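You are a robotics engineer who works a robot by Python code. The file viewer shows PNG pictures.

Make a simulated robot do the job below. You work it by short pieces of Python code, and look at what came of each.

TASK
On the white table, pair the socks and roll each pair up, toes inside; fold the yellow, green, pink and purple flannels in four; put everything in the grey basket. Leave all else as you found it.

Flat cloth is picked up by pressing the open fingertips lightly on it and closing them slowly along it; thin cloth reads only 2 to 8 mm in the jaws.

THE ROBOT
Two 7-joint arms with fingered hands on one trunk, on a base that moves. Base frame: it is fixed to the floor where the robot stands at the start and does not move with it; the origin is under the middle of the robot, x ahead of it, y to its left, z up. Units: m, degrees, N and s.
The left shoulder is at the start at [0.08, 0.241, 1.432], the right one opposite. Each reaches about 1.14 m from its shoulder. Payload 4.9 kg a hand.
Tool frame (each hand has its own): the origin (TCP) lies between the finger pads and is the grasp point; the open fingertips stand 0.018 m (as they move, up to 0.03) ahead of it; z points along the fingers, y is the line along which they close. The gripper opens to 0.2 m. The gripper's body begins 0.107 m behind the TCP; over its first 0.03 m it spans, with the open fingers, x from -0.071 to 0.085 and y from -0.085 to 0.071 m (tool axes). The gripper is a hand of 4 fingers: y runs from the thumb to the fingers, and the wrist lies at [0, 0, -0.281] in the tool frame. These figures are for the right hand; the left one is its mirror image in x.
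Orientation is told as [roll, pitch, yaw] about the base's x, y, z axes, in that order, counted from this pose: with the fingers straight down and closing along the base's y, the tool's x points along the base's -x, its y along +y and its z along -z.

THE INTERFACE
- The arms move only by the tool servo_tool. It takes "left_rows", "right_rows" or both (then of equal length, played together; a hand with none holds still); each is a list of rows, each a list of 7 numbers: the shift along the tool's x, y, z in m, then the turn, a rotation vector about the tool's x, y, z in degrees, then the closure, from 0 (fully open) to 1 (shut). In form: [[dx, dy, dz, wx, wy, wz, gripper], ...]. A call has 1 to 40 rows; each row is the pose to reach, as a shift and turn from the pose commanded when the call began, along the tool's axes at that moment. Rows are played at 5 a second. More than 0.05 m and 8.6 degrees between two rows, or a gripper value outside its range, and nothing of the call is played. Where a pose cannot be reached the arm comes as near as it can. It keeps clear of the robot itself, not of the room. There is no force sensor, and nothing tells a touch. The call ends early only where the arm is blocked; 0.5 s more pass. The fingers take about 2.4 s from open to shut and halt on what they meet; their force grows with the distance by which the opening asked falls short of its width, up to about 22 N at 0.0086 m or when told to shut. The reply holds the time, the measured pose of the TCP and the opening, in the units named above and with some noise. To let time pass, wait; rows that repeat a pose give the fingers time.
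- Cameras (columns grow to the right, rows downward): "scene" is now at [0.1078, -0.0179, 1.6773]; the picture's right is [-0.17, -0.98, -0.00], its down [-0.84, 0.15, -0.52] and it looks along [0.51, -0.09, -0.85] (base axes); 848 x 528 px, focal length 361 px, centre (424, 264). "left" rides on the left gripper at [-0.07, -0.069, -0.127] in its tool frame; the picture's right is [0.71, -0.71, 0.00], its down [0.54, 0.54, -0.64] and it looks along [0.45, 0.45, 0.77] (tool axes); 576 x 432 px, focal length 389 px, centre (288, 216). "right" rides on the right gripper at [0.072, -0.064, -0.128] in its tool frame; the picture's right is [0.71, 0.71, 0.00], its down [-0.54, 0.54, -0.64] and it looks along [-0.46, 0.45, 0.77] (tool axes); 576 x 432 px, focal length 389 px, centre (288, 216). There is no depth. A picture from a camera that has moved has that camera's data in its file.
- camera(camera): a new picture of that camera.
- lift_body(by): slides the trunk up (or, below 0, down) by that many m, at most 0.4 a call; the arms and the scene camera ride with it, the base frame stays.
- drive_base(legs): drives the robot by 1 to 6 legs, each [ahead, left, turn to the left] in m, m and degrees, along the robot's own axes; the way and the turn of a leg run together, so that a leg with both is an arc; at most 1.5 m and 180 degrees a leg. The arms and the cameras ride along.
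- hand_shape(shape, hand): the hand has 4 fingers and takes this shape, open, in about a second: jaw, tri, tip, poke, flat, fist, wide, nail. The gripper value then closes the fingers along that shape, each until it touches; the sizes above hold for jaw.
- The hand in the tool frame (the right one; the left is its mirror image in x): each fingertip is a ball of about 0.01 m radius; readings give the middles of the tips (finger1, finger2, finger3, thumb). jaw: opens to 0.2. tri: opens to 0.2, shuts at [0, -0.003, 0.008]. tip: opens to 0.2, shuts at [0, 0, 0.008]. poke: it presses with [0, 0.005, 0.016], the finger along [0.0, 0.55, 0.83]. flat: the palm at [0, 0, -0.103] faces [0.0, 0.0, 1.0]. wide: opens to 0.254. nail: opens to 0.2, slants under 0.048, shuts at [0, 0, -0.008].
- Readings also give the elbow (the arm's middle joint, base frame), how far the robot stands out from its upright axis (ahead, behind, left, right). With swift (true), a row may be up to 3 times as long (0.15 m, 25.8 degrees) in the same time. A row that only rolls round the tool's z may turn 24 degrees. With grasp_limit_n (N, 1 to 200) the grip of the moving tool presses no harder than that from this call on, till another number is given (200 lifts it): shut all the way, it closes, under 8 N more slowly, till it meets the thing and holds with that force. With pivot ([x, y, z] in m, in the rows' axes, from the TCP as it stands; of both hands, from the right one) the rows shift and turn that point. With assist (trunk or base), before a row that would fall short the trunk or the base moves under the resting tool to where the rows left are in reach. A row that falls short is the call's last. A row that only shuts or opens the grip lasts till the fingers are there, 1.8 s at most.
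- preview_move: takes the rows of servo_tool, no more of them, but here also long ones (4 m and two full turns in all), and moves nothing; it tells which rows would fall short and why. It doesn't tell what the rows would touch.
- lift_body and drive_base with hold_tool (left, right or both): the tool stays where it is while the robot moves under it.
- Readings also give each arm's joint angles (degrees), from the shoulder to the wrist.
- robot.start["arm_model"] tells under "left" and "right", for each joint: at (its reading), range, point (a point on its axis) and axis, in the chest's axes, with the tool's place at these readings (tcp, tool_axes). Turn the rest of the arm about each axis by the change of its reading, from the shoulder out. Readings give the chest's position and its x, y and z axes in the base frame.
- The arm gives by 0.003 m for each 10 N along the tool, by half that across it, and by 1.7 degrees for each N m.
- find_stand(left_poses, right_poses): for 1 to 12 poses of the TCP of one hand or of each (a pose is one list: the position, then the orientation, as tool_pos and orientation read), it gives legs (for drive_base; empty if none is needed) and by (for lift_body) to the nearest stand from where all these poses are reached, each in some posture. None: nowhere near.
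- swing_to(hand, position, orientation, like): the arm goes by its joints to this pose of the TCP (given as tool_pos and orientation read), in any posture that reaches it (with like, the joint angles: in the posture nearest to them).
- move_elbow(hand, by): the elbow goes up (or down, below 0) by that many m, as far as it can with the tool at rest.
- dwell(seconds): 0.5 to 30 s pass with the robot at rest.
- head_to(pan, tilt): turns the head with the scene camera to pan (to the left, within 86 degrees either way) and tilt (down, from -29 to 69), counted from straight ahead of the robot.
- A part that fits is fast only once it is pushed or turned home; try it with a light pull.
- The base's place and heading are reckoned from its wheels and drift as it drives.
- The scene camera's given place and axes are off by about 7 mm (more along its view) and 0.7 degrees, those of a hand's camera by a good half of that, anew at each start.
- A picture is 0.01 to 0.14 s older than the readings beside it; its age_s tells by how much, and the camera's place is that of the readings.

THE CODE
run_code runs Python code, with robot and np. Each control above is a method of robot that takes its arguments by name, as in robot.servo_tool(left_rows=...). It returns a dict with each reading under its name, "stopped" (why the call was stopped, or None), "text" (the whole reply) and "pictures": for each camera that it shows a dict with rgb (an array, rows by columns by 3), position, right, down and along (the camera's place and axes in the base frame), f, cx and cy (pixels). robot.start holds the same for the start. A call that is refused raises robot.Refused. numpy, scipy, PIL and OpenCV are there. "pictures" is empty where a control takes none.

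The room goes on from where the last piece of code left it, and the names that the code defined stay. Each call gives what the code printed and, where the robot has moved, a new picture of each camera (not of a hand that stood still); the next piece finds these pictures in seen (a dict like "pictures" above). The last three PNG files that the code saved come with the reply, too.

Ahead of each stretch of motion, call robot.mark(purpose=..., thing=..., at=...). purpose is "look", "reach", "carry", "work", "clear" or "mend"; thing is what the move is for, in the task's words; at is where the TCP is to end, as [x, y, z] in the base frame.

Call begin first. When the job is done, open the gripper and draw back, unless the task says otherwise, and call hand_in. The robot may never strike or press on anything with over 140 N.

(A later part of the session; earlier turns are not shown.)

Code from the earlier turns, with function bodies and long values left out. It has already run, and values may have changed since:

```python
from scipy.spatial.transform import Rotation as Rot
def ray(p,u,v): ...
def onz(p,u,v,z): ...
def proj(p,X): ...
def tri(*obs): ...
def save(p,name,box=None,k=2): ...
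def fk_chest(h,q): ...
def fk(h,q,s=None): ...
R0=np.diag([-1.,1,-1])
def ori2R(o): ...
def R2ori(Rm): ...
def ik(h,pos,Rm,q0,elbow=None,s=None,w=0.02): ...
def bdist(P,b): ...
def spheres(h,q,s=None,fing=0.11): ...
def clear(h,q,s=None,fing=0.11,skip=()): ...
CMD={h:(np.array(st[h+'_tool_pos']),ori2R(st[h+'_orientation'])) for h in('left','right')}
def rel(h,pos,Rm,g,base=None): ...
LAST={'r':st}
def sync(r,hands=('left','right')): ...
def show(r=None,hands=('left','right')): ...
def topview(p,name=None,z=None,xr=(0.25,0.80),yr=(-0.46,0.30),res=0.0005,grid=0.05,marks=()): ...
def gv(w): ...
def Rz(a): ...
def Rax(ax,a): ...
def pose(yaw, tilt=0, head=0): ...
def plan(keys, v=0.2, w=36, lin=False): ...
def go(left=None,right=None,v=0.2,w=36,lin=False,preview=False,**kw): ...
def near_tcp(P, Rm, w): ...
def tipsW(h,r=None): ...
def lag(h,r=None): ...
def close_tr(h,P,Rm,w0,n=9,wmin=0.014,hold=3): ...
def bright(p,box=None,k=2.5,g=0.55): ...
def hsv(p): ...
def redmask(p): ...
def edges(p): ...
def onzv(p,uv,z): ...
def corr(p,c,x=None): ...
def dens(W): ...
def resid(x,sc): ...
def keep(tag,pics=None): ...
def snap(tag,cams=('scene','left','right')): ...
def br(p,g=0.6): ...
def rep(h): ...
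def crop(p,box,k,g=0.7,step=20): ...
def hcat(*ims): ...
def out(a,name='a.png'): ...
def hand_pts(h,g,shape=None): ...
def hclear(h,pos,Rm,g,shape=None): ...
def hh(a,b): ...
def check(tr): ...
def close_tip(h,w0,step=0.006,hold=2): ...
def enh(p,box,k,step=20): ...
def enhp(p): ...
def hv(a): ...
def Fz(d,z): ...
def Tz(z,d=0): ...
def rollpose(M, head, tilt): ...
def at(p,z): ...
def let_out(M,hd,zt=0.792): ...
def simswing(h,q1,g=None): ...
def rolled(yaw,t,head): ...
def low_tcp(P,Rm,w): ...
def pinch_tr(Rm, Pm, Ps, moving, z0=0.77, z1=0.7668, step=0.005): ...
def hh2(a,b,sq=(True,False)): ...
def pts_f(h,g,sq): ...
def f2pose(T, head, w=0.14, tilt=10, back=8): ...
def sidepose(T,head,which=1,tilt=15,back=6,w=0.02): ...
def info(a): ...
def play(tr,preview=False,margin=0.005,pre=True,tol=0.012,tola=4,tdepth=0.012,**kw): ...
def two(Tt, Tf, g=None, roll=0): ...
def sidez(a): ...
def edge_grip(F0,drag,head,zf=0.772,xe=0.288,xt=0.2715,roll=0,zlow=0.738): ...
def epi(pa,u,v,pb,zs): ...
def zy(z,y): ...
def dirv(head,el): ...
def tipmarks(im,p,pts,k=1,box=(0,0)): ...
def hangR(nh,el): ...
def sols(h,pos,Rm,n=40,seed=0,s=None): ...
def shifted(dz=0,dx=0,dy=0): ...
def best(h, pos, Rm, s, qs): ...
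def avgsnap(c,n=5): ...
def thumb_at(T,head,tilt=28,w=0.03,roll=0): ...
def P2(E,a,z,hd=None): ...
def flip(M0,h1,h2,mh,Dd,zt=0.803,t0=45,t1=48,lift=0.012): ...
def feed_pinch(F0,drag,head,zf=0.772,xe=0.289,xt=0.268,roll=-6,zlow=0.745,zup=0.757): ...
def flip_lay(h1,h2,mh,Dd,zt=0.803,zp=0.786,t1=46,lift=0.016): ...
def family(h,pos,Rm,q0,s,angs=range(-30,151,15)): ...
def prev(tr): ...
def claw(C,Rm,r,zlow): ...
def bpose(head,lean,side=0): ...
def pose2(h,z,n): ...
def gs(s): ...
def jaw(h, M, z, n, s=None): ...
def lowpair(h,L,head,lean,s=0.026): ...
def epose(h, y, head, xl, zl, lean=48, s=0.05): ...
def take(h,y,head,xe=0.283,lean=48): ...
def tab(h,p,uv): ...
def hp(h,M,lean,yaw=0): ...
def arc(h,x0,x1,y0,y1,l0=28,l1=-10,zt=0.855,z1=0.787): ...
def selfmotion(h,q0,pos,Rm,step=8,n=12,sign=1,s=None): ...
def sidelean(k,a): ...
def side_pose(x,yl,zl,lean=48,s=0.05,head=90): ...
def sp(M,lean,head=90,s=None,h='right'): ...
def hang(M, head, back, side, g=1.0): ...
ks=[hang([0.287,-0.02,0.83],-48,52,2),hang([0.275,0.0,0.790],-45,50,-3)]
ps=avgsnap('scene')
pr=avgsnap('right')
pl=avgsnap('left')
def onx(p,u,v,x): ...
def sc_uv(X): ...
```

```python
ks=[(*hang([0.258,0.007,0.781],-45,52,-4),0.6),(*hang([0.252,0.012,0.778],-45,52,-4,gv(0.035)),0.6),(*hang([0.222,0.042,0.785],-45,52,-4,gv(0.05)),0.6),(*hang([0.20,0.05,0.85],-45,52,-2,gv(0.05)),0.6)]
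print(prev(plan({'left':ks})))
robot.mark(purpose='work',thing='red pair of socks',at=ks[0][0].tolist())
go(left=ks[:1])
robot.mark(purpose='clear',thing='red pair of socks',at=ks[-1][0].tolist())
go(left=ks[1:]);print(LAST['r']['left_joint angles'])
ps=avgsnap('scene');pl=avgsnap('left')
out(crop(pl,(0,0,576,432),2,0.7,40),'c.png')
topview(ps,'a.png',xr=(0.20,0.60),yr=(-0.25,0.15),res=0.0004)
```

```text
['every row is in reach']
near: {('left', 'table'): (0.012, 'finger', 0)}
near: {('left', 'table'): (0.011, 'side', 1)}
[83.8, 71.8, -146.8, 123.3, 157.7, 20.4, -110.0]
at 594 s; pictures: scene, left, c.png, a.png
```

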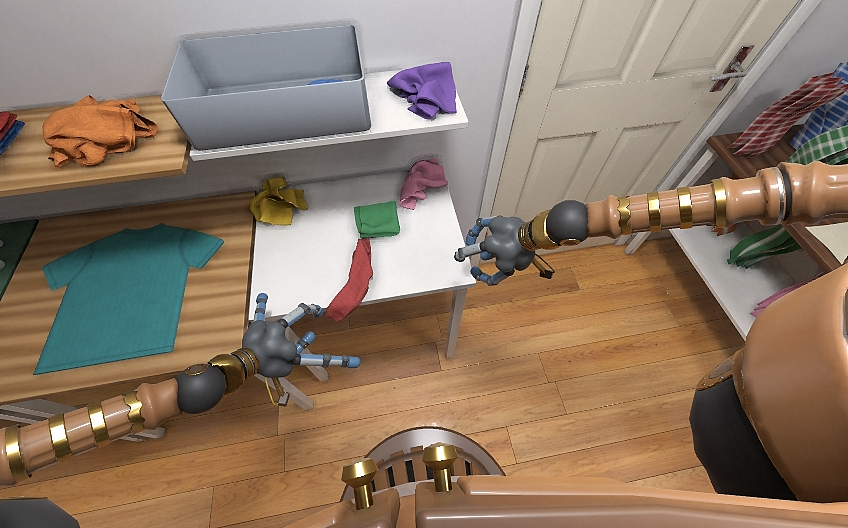

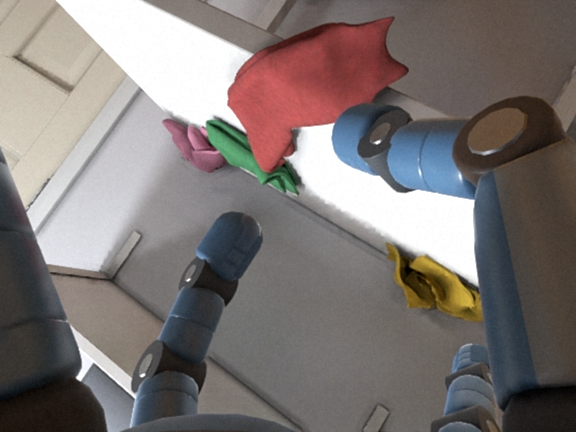

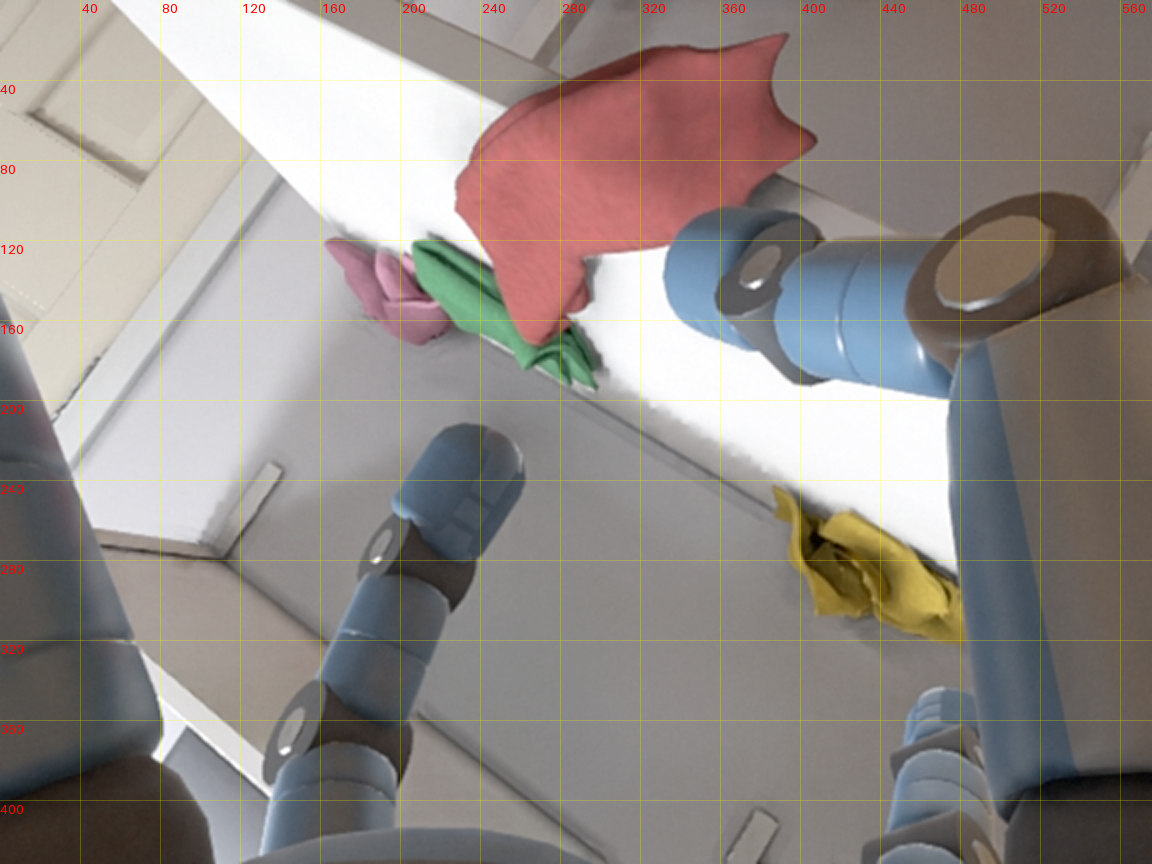

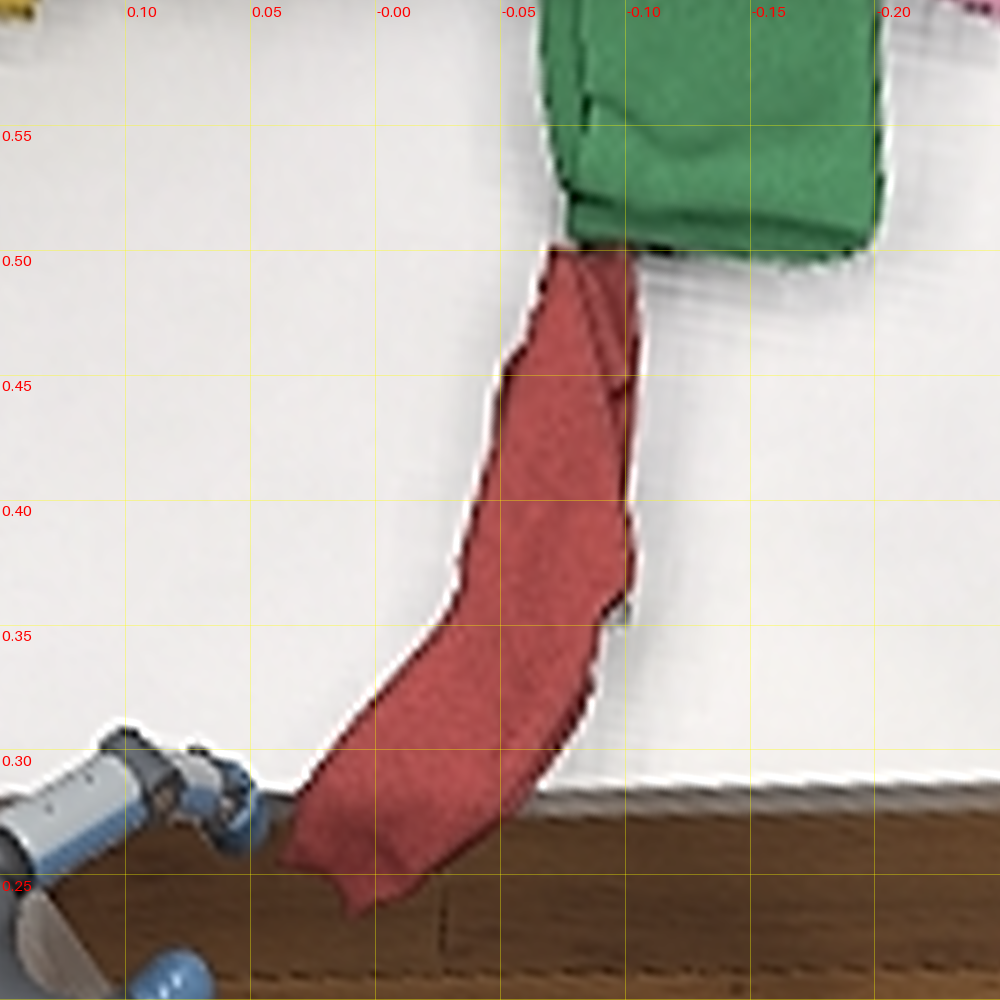

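```python
La=np.array([0.338,-0.055,0.7748]);Lb=La+0.036*hv(-58)
ks=[lowpair('right',La+[-0.01,-0.10,0.07],45,25,0.03),(*lowpair('right',La+[0,0,0.02],40,20),0.6),(*lowpair('right',La,40,20),0.5),(*lowpair('right',Lb,38,20),0.8)]
robot.mark(purpose='work',thing='red pair of socks',at=ks[-1][0].tolist())
go(right=ks);rep('right')
robot.mark(purpose='clear',thing='red pair of socks',at=[0.25,-0.45,0.92])
go(right=[(*lowpair('right',Lb+[0,-0.005,0.035],38,20),0.4),lowpair('right',[0.30,-0.26,0.87],48,28,0.04),lowpair('right',[0.27,-0.46,0.90],62,38,0.05)],v=0.25)
ps=avgsnap('scene');pl=avgsnap('left')
out(crop(pl,(0,0,576,432),2,0.7,40),'c.png')
topview(ps,'a.png',xr=(0.20,0.60),yr=(-0.25,0.15),res=0.0004)
```

```text
near: {('right', 'table'): (-0.001, 'finger', 11)}
right lag [-1.   2.7  1.4] tipz [0.7741 0.7821 0.7815 0.7744] open 0.0168 [[0.0163, -0.0005, 0.0077], [0.0001, 0.0183, 0.0081], [-0.0177, -0.0007, 0.0084], [-0.0006, -0.0162, 0.0075]]
near: {('right', 'table'): (0.011, 'finger', 0)}
at 601 s; pictures: scene, right, c.png, a.png
```

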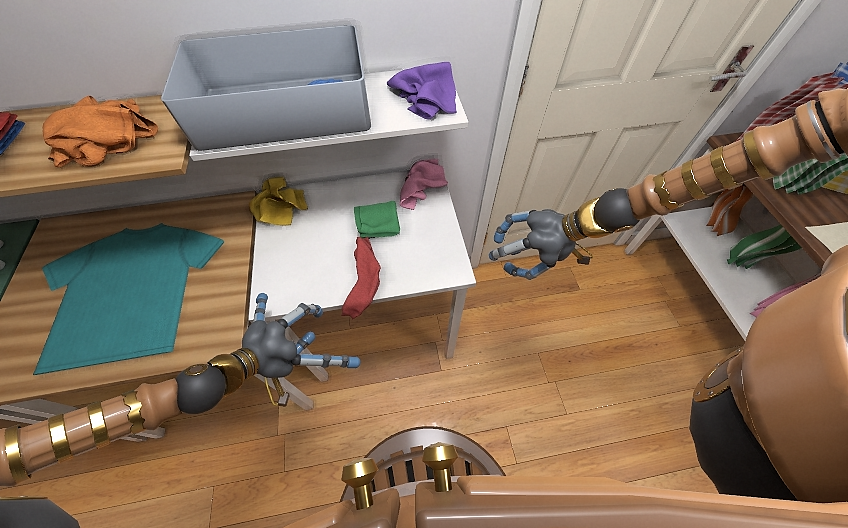

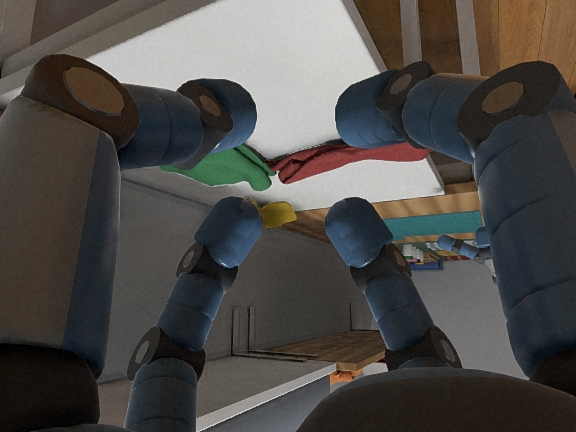

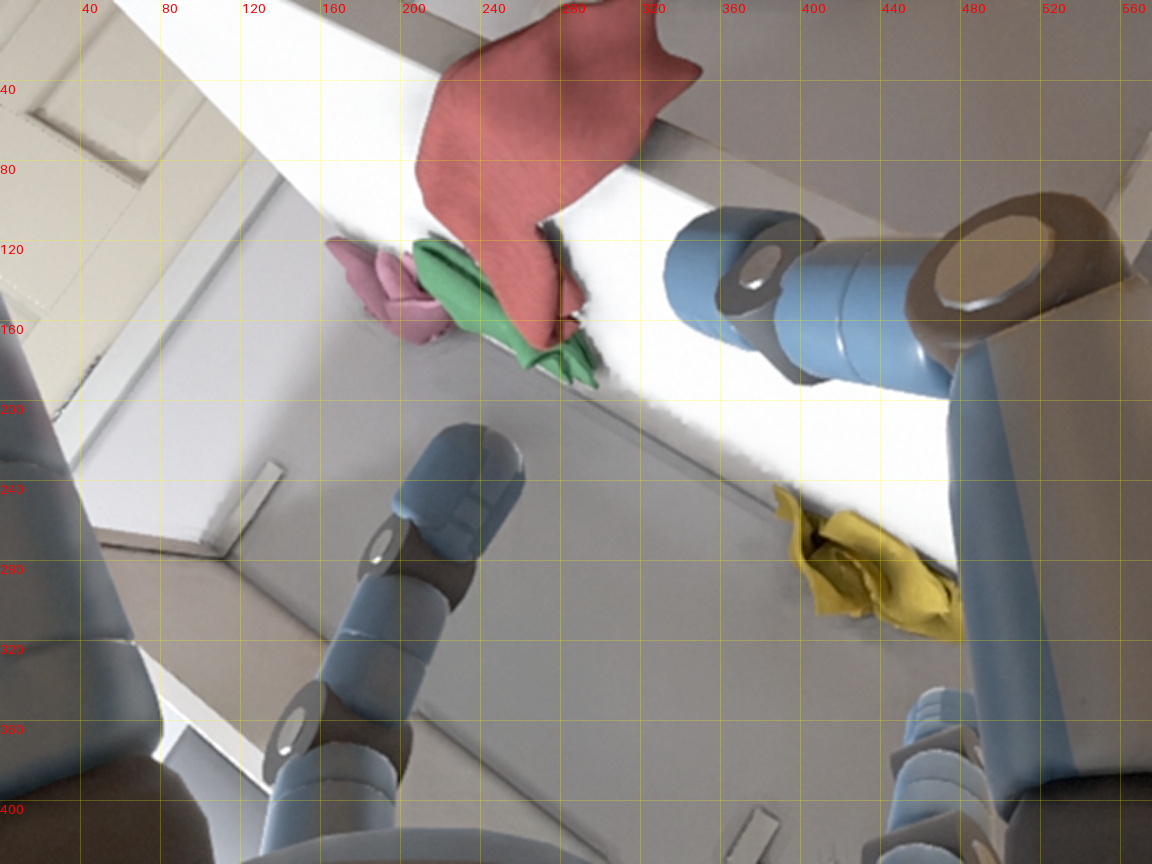

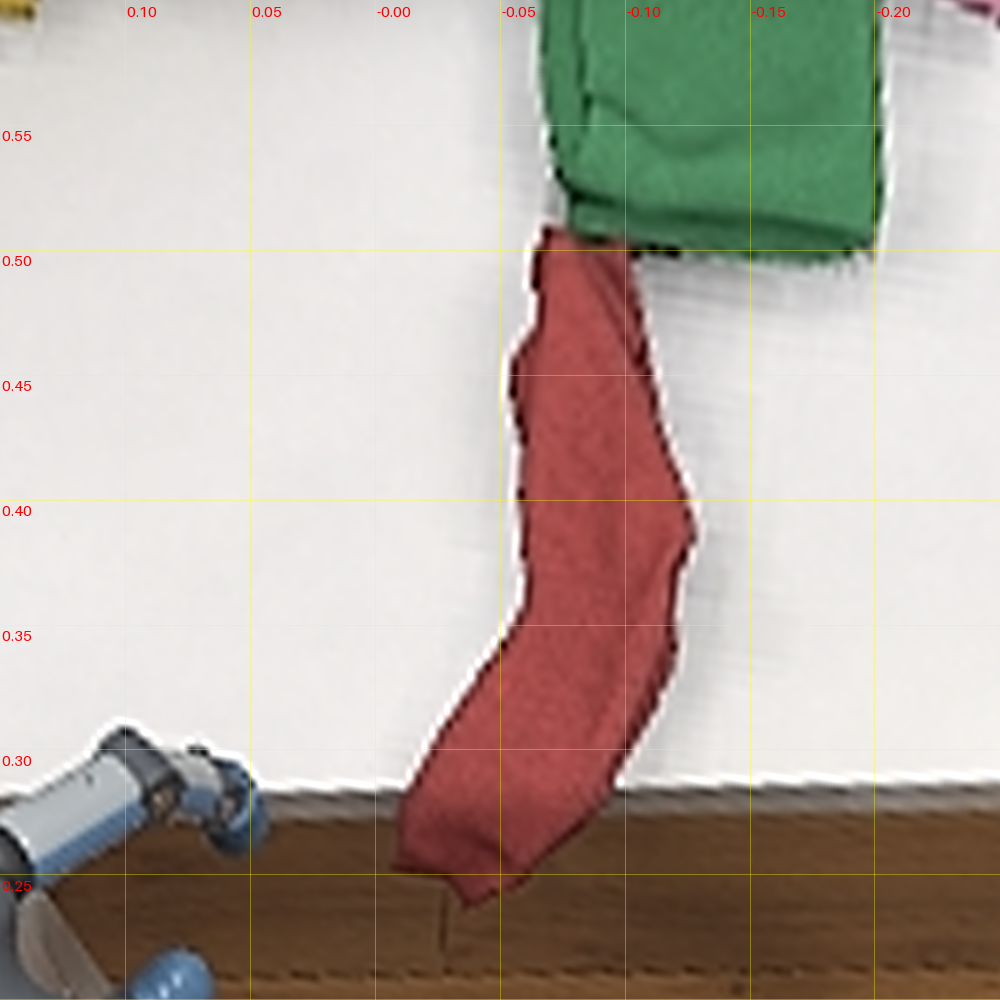

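```python
s=LAST['r']
for z in(0.86,0.92):
    k=thumb_at([0.325,-0.07,z],-35,28,0.03);seen_=[]
    for m,q,el in sols('left',k[0],k[1],n=40):
        if m<10 or q[5]>0 or any(np.abs(q-x).max()<15 for x in seen_): continue
        seen_.append(q);print(z,round(m),q.round(0),el.round(2),simswing('left',q))
def R2ori(Rm): return Rot.from_matrix(Rm@R0.T).as_euler('xyz',degrees=True).tolist()
print(R2ori(CMD['left'][1]),s['left_orientation'])
```

```text
0.86 34 [  52.   58. -111.  113.   36.  -63.   38.] [0.05 0.36 1.18] (np.float64(0.16), np.float64(0.868), (0.069, 'table', 'side'))
0.86 34 [ 61.  32. -98. 113.  27. -78.  12.] [-0.06  0.28  1.05] (np.float64(0.216), np.float64(0.879), (0.083, 'table', 'finger'))
0.86 29 [ 62.  13. -84. 113.  18. -86.  -7.] [-0.12  0.17  1.  ] (np.float64(0.267), np.float64(0.879), (0.083, 'table', 'finger'))
0.86 26 [ 38.   4. -53. 113.  12. -89. -17.] [-0.14  0.1   0.99] (np.float64(0.364), np.float64(0.879), (0.035, 'shelf', 'side'))
0.86 26 [ 21.   3. -34. 113.  11. -89. -19.] [-0.15  0.09  0.99] (np.float64(0.428), np.float64(0.879), (0.009, 'shelf', 'side'))
0.86 26 [-20.   3.   8. 113.  10. -89. -21.] [-0.15  0.08  0.99] (np.float64(0.577), np.float64(0.879), (-0.002, 'shelf', 'side'))
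0.86 26 [-35.   3.  23. 113.  10. -89. -21.] [-0.15  0.07  0.99] (np.float64(0.629), np.float64(0.879), (-0.001, 'shelf', 'side'))
0.86 25 [-79.   7.  70. 113.   6. -90. -27.] [-0.16  0.04  0.99] (np.float64(0.773), np.float64(0.879), (0.003, 'shelf', 'side'))
0.86 21 [-86.  34.  99. 113. -12. -89. -56.] [-0.15 -0.15  1.06] (np.float64(0.917), np.float64(0.879), (-0.014, 'bF', 'side'))
0.86 18 [-89.  19.  89. 113.  -2. -91. -40.] [-0.16 -0.05  1.01] (np.float64(0.846), np.float64(0.879), (-0.014, 'bF', 'side'))
0.86 18 [ -61.   85.  129.  113.  -36.  -63. -112.] [ 0.03 -0.28  1.37] (np.float64(1.213), np.float64(0.879), (-0.013, 'bF', 'side'))
0.86 14 [  33.   89. -133.  113.   33.  -40.   78.] [0.18 0.31 1.39] (np.float64(0.121), np.float64(0.842), (0.03, 'table', 'side'))
0.92 29 [  46.   76. -115.  118.   42.  -57.   53.] [0.12 0.38 1.31] (np.float64(0.136), np.float64(0.874), (0.092, 'table', 'side'))
0.92 29 [  52.   61. -107.  118.   40.  -68.   39.] [0.06 0.37 1.21] (np.float64(0.167), np.float64(0.878), (0.1, 'table', 'side'))
0.92 29 [ 57.  39. -95. 118.  32. -82.  19.] [-0.02  0.31  1.08] (np.float64(0.218), np.float64(0.884), (0.106, 'table', 'side'))
0.92 24 [-80.  51. 101. 118. -24. -91. -71.] [-0.11 -0.24  1.15] (np.float64(0.964), np.float64(0.939), (-0.01, 'bF', 'finger'))
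0.92 22 [ -63.   89.  125.  118.  -41.  -66. -109.] [ 0.02 -0.29  1.4 ] (np.float64(1.193), np.float64(0.939), (-0.011, 'bF', 'side'))
0.92 19 [ 38.   9. -55. 118.  15. -96. -11.] [-0.11  0.13  0.99] (np.float64(0.347), np.float64(0.9), (0.053, 'shelf', 'side'))
0.92 18 [ 24.   7. -39. 118.  13. -97. -14.] [-0.12  0.1   0.99] (np.float64(0.398), np.float64(0.906), (0.031, 'shelf', 'side'))
0.92 18 [ 10.   6. -24. 118.  12. -97. -16.] [-0.12  0.09  0.99] (np.float64(0.45), np.float64(0.912), (0.018, 'shelf', 'side'))
0.92 17 [-21.   6.   9. 118.  10. -98. -20.] [-0.13  0.07  0.99] (np.float64(0.56), np.float64(0.924), (0.015, 'bF', 'side'))
0.92 17 [-35.   6.  24. 118.   9. -98. -21.] [-0.13  0.06  0.99] (np.float64(0.612), np.float64(0.93), (0.015, 'bF', 'side'))
0.92 17 [-82.  25.  85. 118.  -7. -98. -44.] [-0.14 -0.09  1.03] (np.float64(0.822), np.float64(0.939), (-0.01, 'bF', 'side'))
0.92 17 [  33.   96. -130.  118.   38.  -40.   79.] [0.18 0.31 1.45] (np.float64(0.115), np.float64(0.868), (0.069, 'table', 'side'))
0.92 16 [-73.  13.  67. 118.   2. -99. -31.] [-0.14 -0.    1.  ] (np.float64(0.749), np.float64(0.939), (0.004, 'bF', 'side'))
[52.01693704593735, 1.2311676534837326, -133.42373585744303] [51.8, 1.2, -133.2]
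at 601 s; pictures: none, as the robot has not moved
```

```python
k=thumb_at([0.325,-0.07,0.86],-35,28,0.03)
robot.mark(purpose='reach',thing='red pair of socks',at=k[0].tolist())
r=robot.swing_to(hand='left',position=k[0].tolist(),orientation=R2ori(k[1]),like=[48,66,-116,113,36,-58,46]);sync(r,hands=('left',));print(r['stopped'],r['left_joint angles'])
Ta=np.array([0.330,-0.076,0.7738]);Tb_=Ta+[0.033,0.010,0]
ks=[(*thumb_at(Ta+[0,0,0.016],-35,28,0.03),0.6),(*thumb_at(Ta,-35,28,0.03),0.4),(*thumb_at(Tb_,-38,28,0.03),0.8)]
robot.mark(purpose='work',thing='red pair of socks',at=ks[-1][0].tolist())
go(left=ks);rep('left')
go(left=[(*thumb_at(Tb_+[-0.004,0,0.025],-38,30,0.03),0.4),(*two([0.222,-0.005,0.775],[0.262,-0.035,0.83],roll=5),0.9)]);print(LAST['r']['left_joint angles'])
ps=avgsnap('scene');pl=avgsnap('left')
out(crop(pl,(0,0,576,432),2,0.7,40),'c.png')
topview(ps,'a.png',xr=(0.20,0.60),yr=(-0.25,0.15),res=0.0004)
```

```text
None [50.3, 63.8, -114.6, 113.9, 36.1, -59.3, 44.3]
near: {('left', 'table'): (0.001, 'finger', 4)}
left lag [-0.   0.1 -0.1] tipz [0.8037 0.7976 0.8042 0.7741] open 0.03 [[-0.1452, -0.0001, -0.0125], [0.0, 0.0244, 0.0073], [0.1461, 0.0, -0.0136], [-0.0003, -0.024, 0.0081]]
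near: {('left', 'table'): (0.016, 'finger', 4)}
[82.7, 53.9, -142.2, 118.8, -10.3, -38.2, 53.4]
at 611 s; pictures: scene, left, c.png, a.png
```

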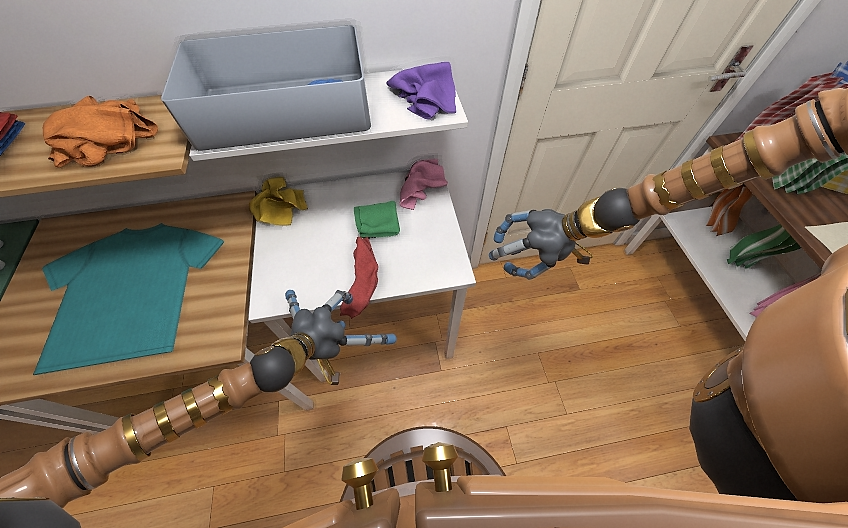

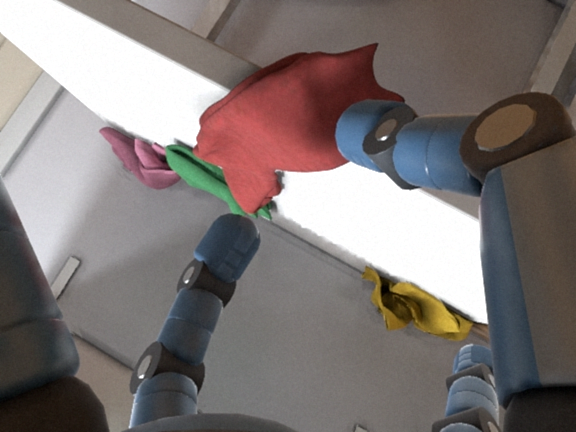

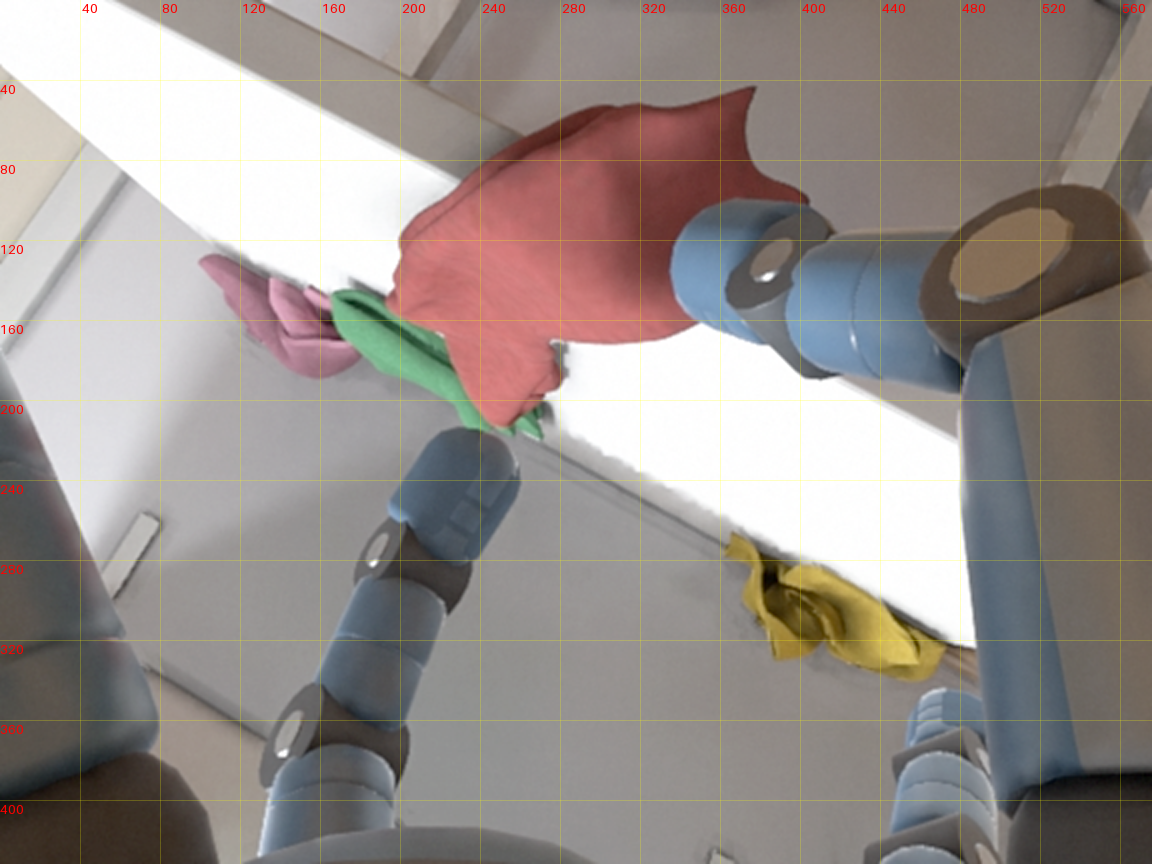

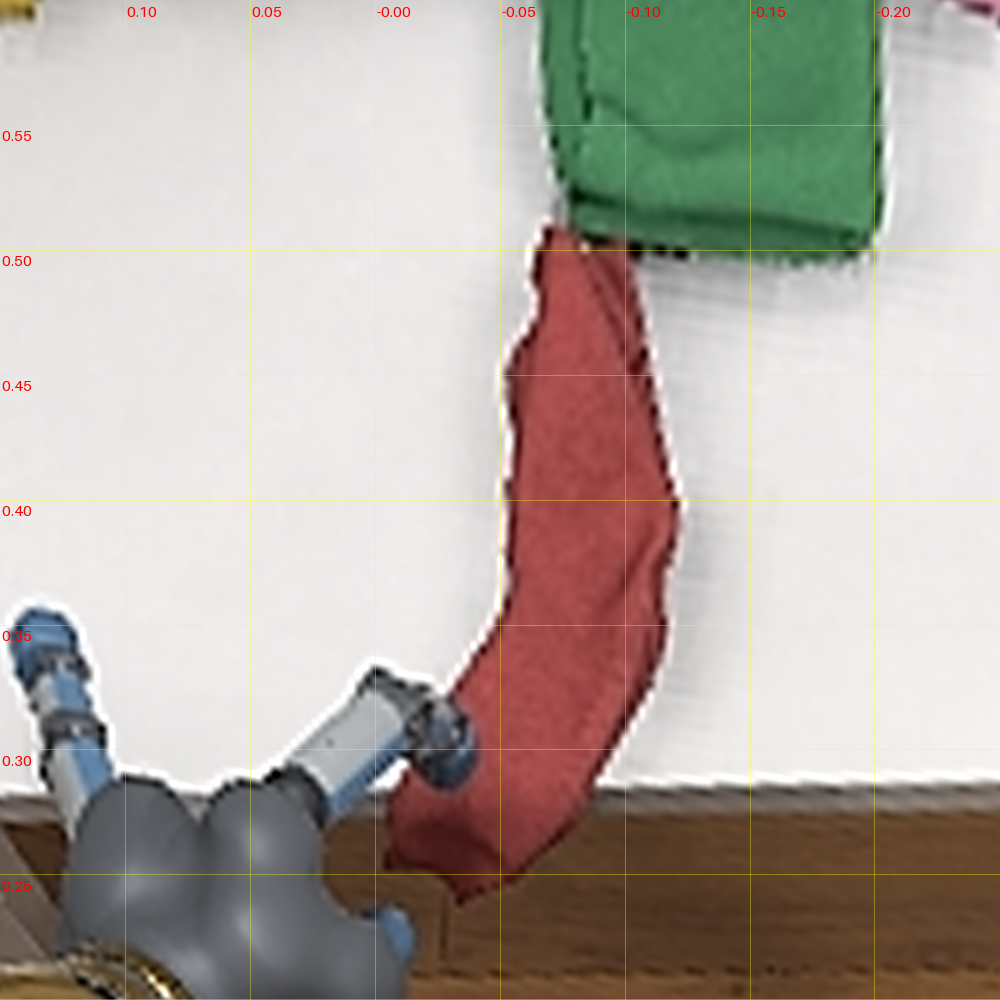

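```python
L0=np.array([0.598,-0.130,0.7822]);Dv=np.array([0.036,0.008,0])
ks=[lowpair('right',[0.42,-0.28,0.87],30,36,0.06),lowpair('right',L0+[-0.03,-0.01,0.04],12,40,0.062),(*lowpair('right',L0+[0,0,0.012],10,40,0.062),0.5),(*lowpair('right',L0,10,40,0.062),0.4),(*lowpair('right',L0+Dv,10,40,0.062),0.9)]
robot.mark(purpose='mend',thing='red pair of socks',at=ks[-1][0].tolist())
go(right=ks,v=0.25);rep('right')
pl=avgsnap('left');pr=avgsnap('right');ps=avgsnap('scene')
out(hcat(crop(pl,(0,0,576,432),1.5,0.7,40),bright(pr,None,1.5,0.5)),'c.png')
topview(ps,'a.png',xr=(0.20,0.60),yr=(-0.25,0.15),res=0.0004)
```

```text
near: {('right', 'table'): (0.009, 'finger', 19)}
right lag [-0.6  3.1  1.2] tipz [0.7838 0.8226 0.8224 0.7838] open 0.0677 [[0.0434, -0.0001, 0.0079], [0.0003, 0.0429, 0.0081], [-0.043, 0.0, 0.0084], [0.0002, -0.043, 0.0079]]
at 618 s; pictures: scene, right, c.png, a.png
```

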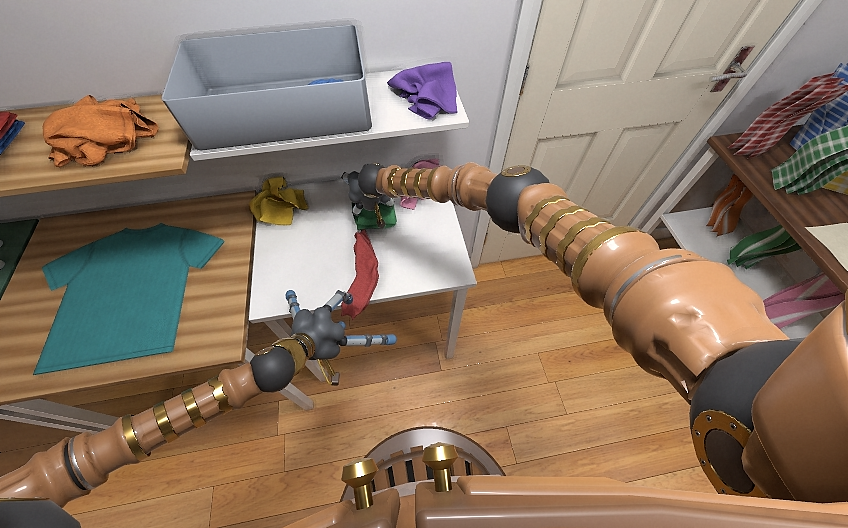

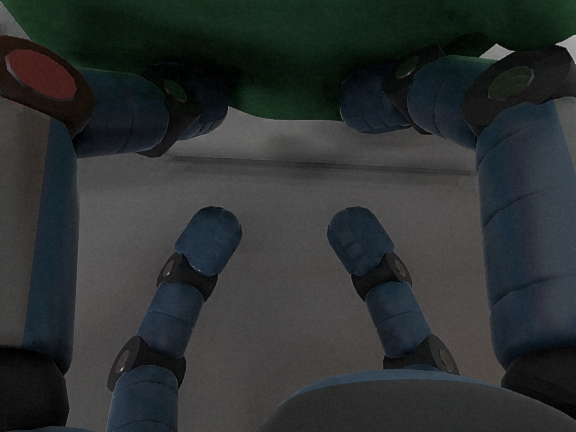

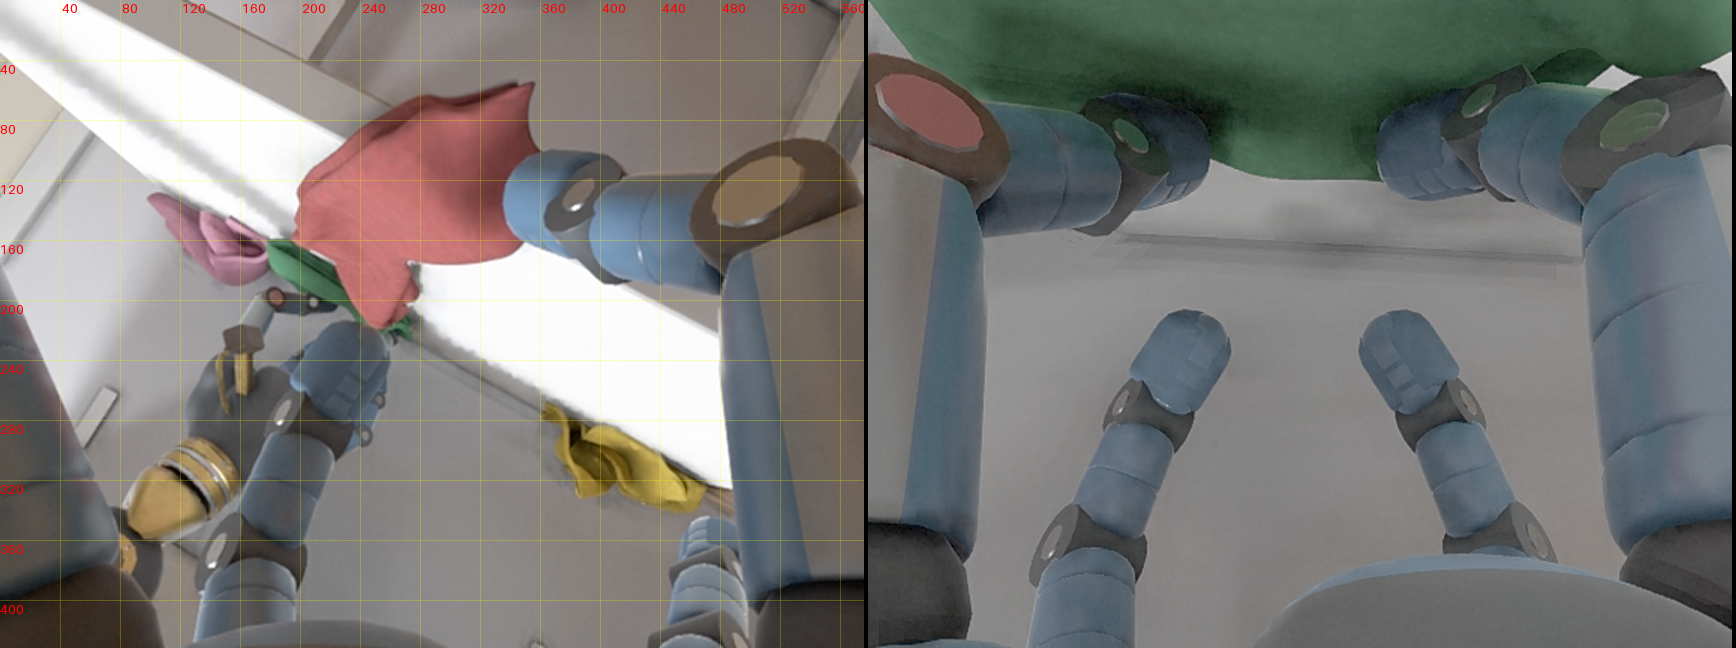

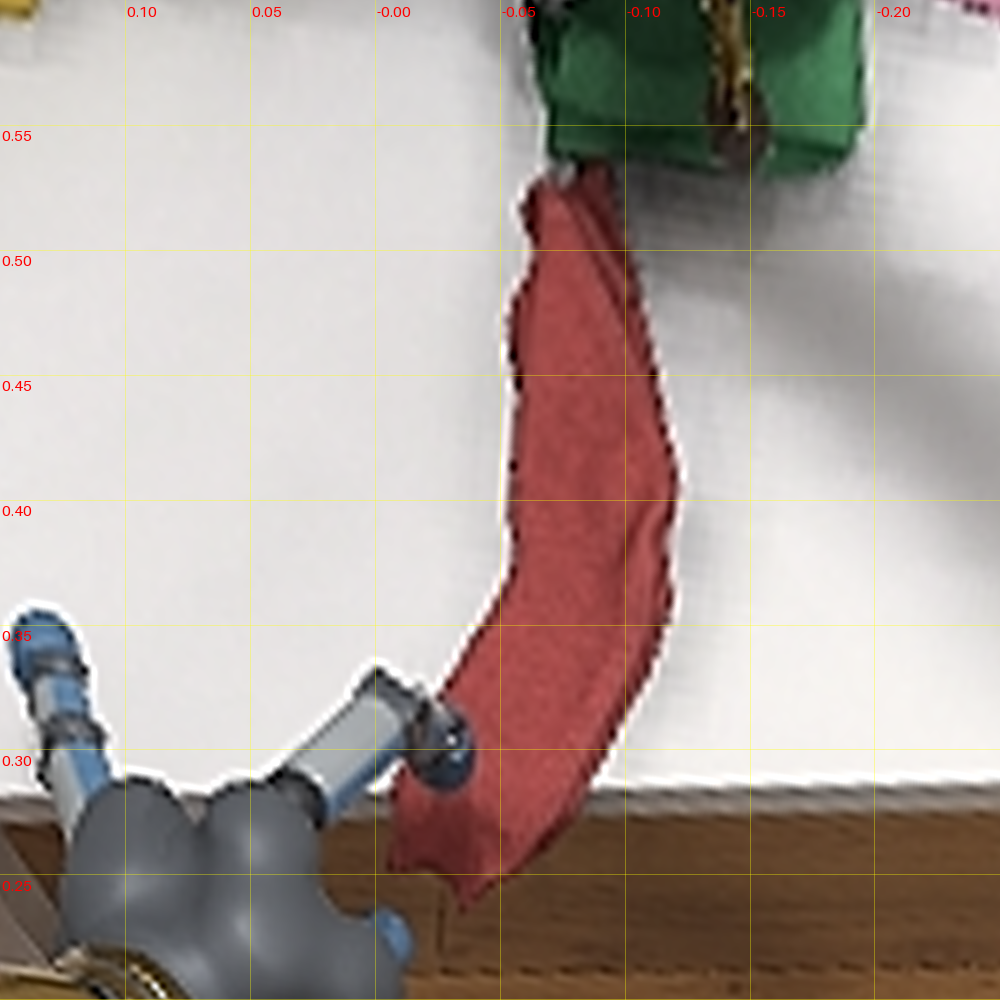

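```python
for nm,uvl,S in(('near tip',(355,56),[0.236,-0.037,0.7627]),('notch',(352,85),[0.254,-0.025,0.7627]),('near shoulder',(292,68),[0.252,-0.06,0.7627])):
    print(nm,tri((ps,*sc_uv(S)),(pl,*uvl)))
out(crop(pl,(200,30,420,190),5,0.7,20),'c.png')
```

```text
near tip (array([ 0.2554, -0.0283,  0.723 ]), [0.0034, 0.0034])
notch (array([ 0.2685, -0.0205,  0.7319]), [0.0001, 0.0001])
near shoulder (array([ 0.2645, -0.0548,  0.7393]), [0.0029, 0.0029])
at 618 s; pictures: c.png
```

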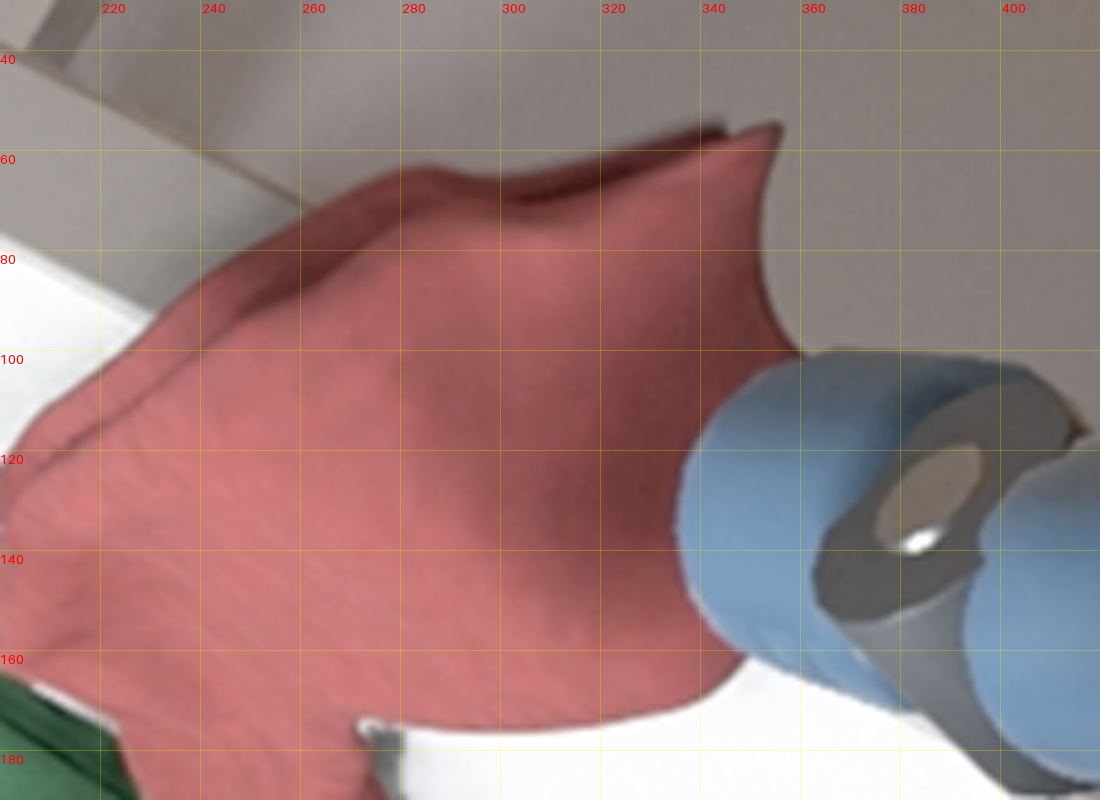

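```python
L1=L0+Dv+[0.021,0.003,0]
go(right=[(*lowpair('right',L1,10,43,0.062),0.7)])
robot.mark(purpose='clear',thing='green flannel',at=[0.27,-0.46,0.92])
go(right=[(*lowpair('right',L1+[-0.008,0,0.03],10,43,0.06),0.5),lowpair('right',[0.46,-0.24,0.87],30,38,0.055),lowpair('right',[0.27,-0.46,0.90],62,38,0.05)],v=0.25)
pl=avgsnap('left');pr=avgsnap('right');ps=avgsnap('scene')
out(crop(pl,(200,30,420,190),5,0.7,20),'c.png')
topview(ps,'a.png',xr=(0.20,0.72),yr=(-0.30,0.15),res=0.0005)
```

```text
near: {('right', 'table'): (0.009, 'finger', 0)}
near: {('right', 'table'): (0.02, 'finger', 0)}
at 623 s; pictures: scene, right, c.png, a.png
```

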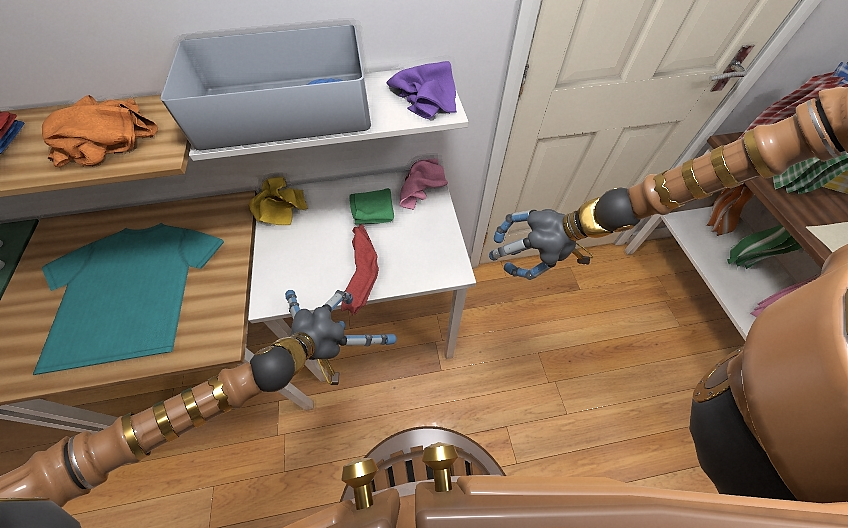

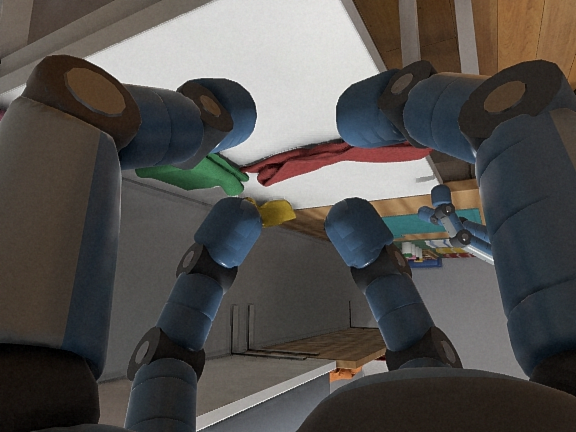

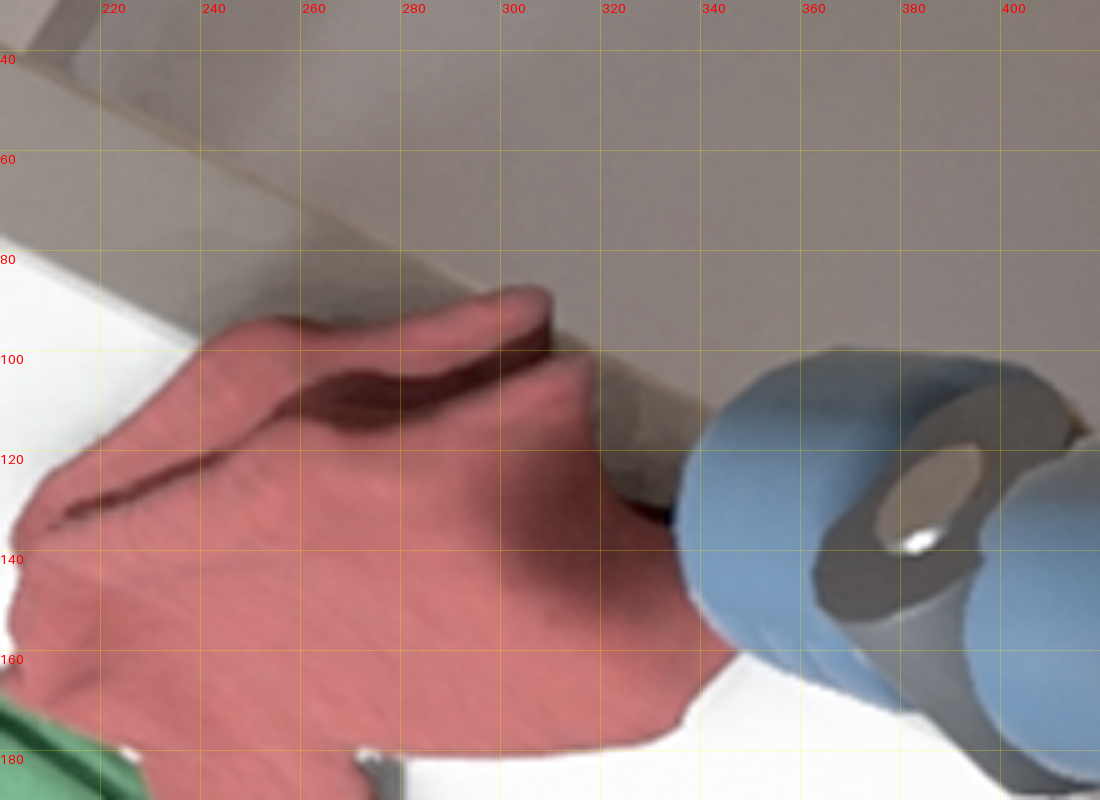

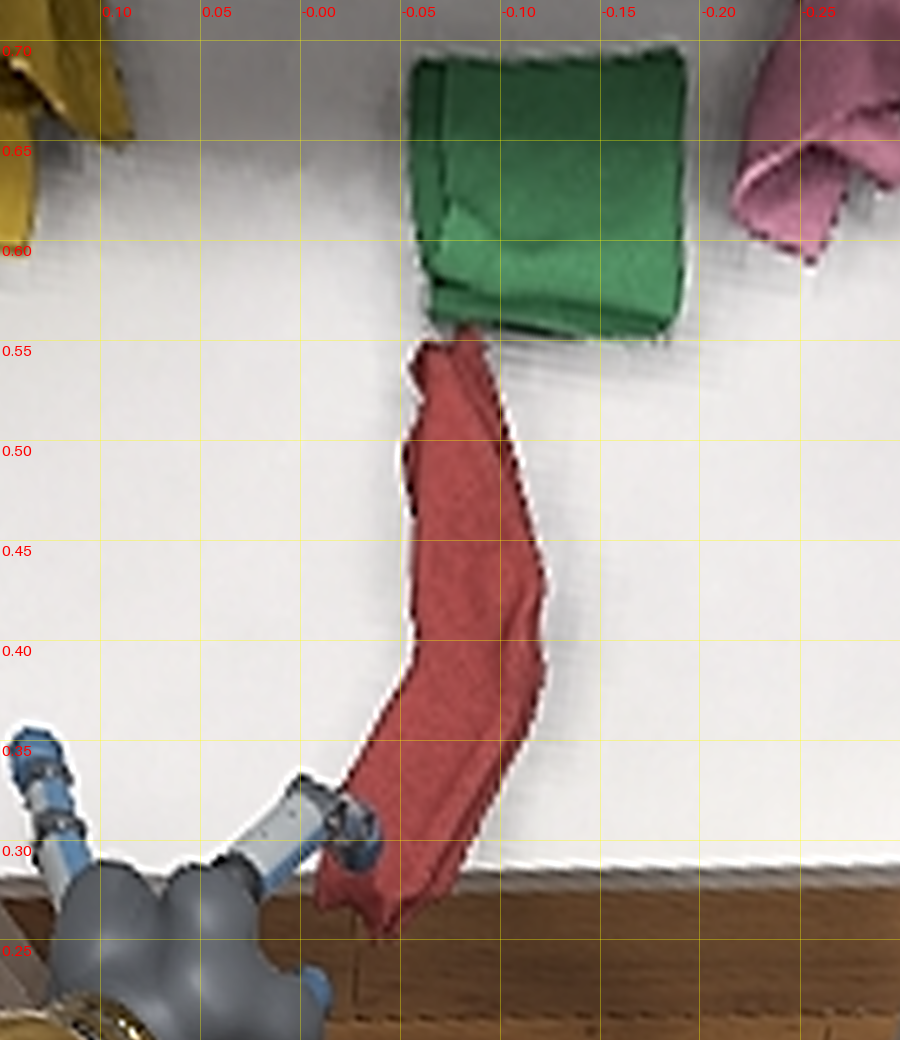

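```python
HAND='left';h=hv(-32);E=np.array([0.2835,-0.039,0])
def EU(u,z): return at(E+u*h,z)
ks=[(*two(EU(-0.050,0.733),EU(-0.012,0.792),roll=6),0.8),(*two(EU(-0.022,0.728),EU(0.012,0.787),roll=8),0.7),(*two(EU(-0.0145,0.744),EU(0.008,0.781),roll=9),0.5),(*two(EU(-0.0145,0.756),EU(0.004,0.775),roll=10),0.5)]
ks+=[(ks[-1][0],ks[-1][1],1.0,0.8)]
def flip1(p,Dd,zt=0.792,t1=40,hh2=-38):
    u0=-0.005-p
    return [(*rollpose(EU(u0+0.012,0.777),-34,-42),1.0,0.5),(*rollpose(EU(u0,0.790),-35,-22),1.0),(*rollpose(EU(u0+0.3*Dd,zt+0.010),-36,3),1.0),(*rollpose(EU(u0+0.7*Dd,zt+0.009),-37,24),1.0),(*rollpose(EU(u0+Dd,zt),hh2,t1),1.0)]
fl=flip1(0.036,0.055)
tr=plan({'left':ks+fl});print(prev(tr),check(tr),sidez(ks[3]))
robot.mark(purpose='reach',thing='red pair of socks',at=ks[-1][0].tolist())
go(left=ks);rep('left');T=tipsW('left');print(np.linalg.norm(T[1]-T[3]),LAST['r']['left_joint angles'])
pl=avgsnap('left');out(bright(pl,None,2,0.7),'c.png')
```

```text
['every row is in reach'] {('left', 'table'): (-0.005, 'side', 6)} [[0.326, 0.099, 0.797], [0.205, -0.162, 0.762]]
near: {('left', 'table'): (-0.005, 'side', 6)}
left lag [-0.4  0.3 -0.6] tipz [0.7531 0.7737 0.7826 0.7592] open 0.0122 [[-0.118, -0.0003, 0.0045], [-0.0004, 0.009, 0.0045], [0.1231, -0.0005, 0.003], [-0.0005, -0.0105, 0.0052]]
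0.01951281630108784 [73.3, 48.0, -138.9, 111.9, -15.8, -49.7, 62.8]
at 627 s; pictures: scene, left, c.png
```

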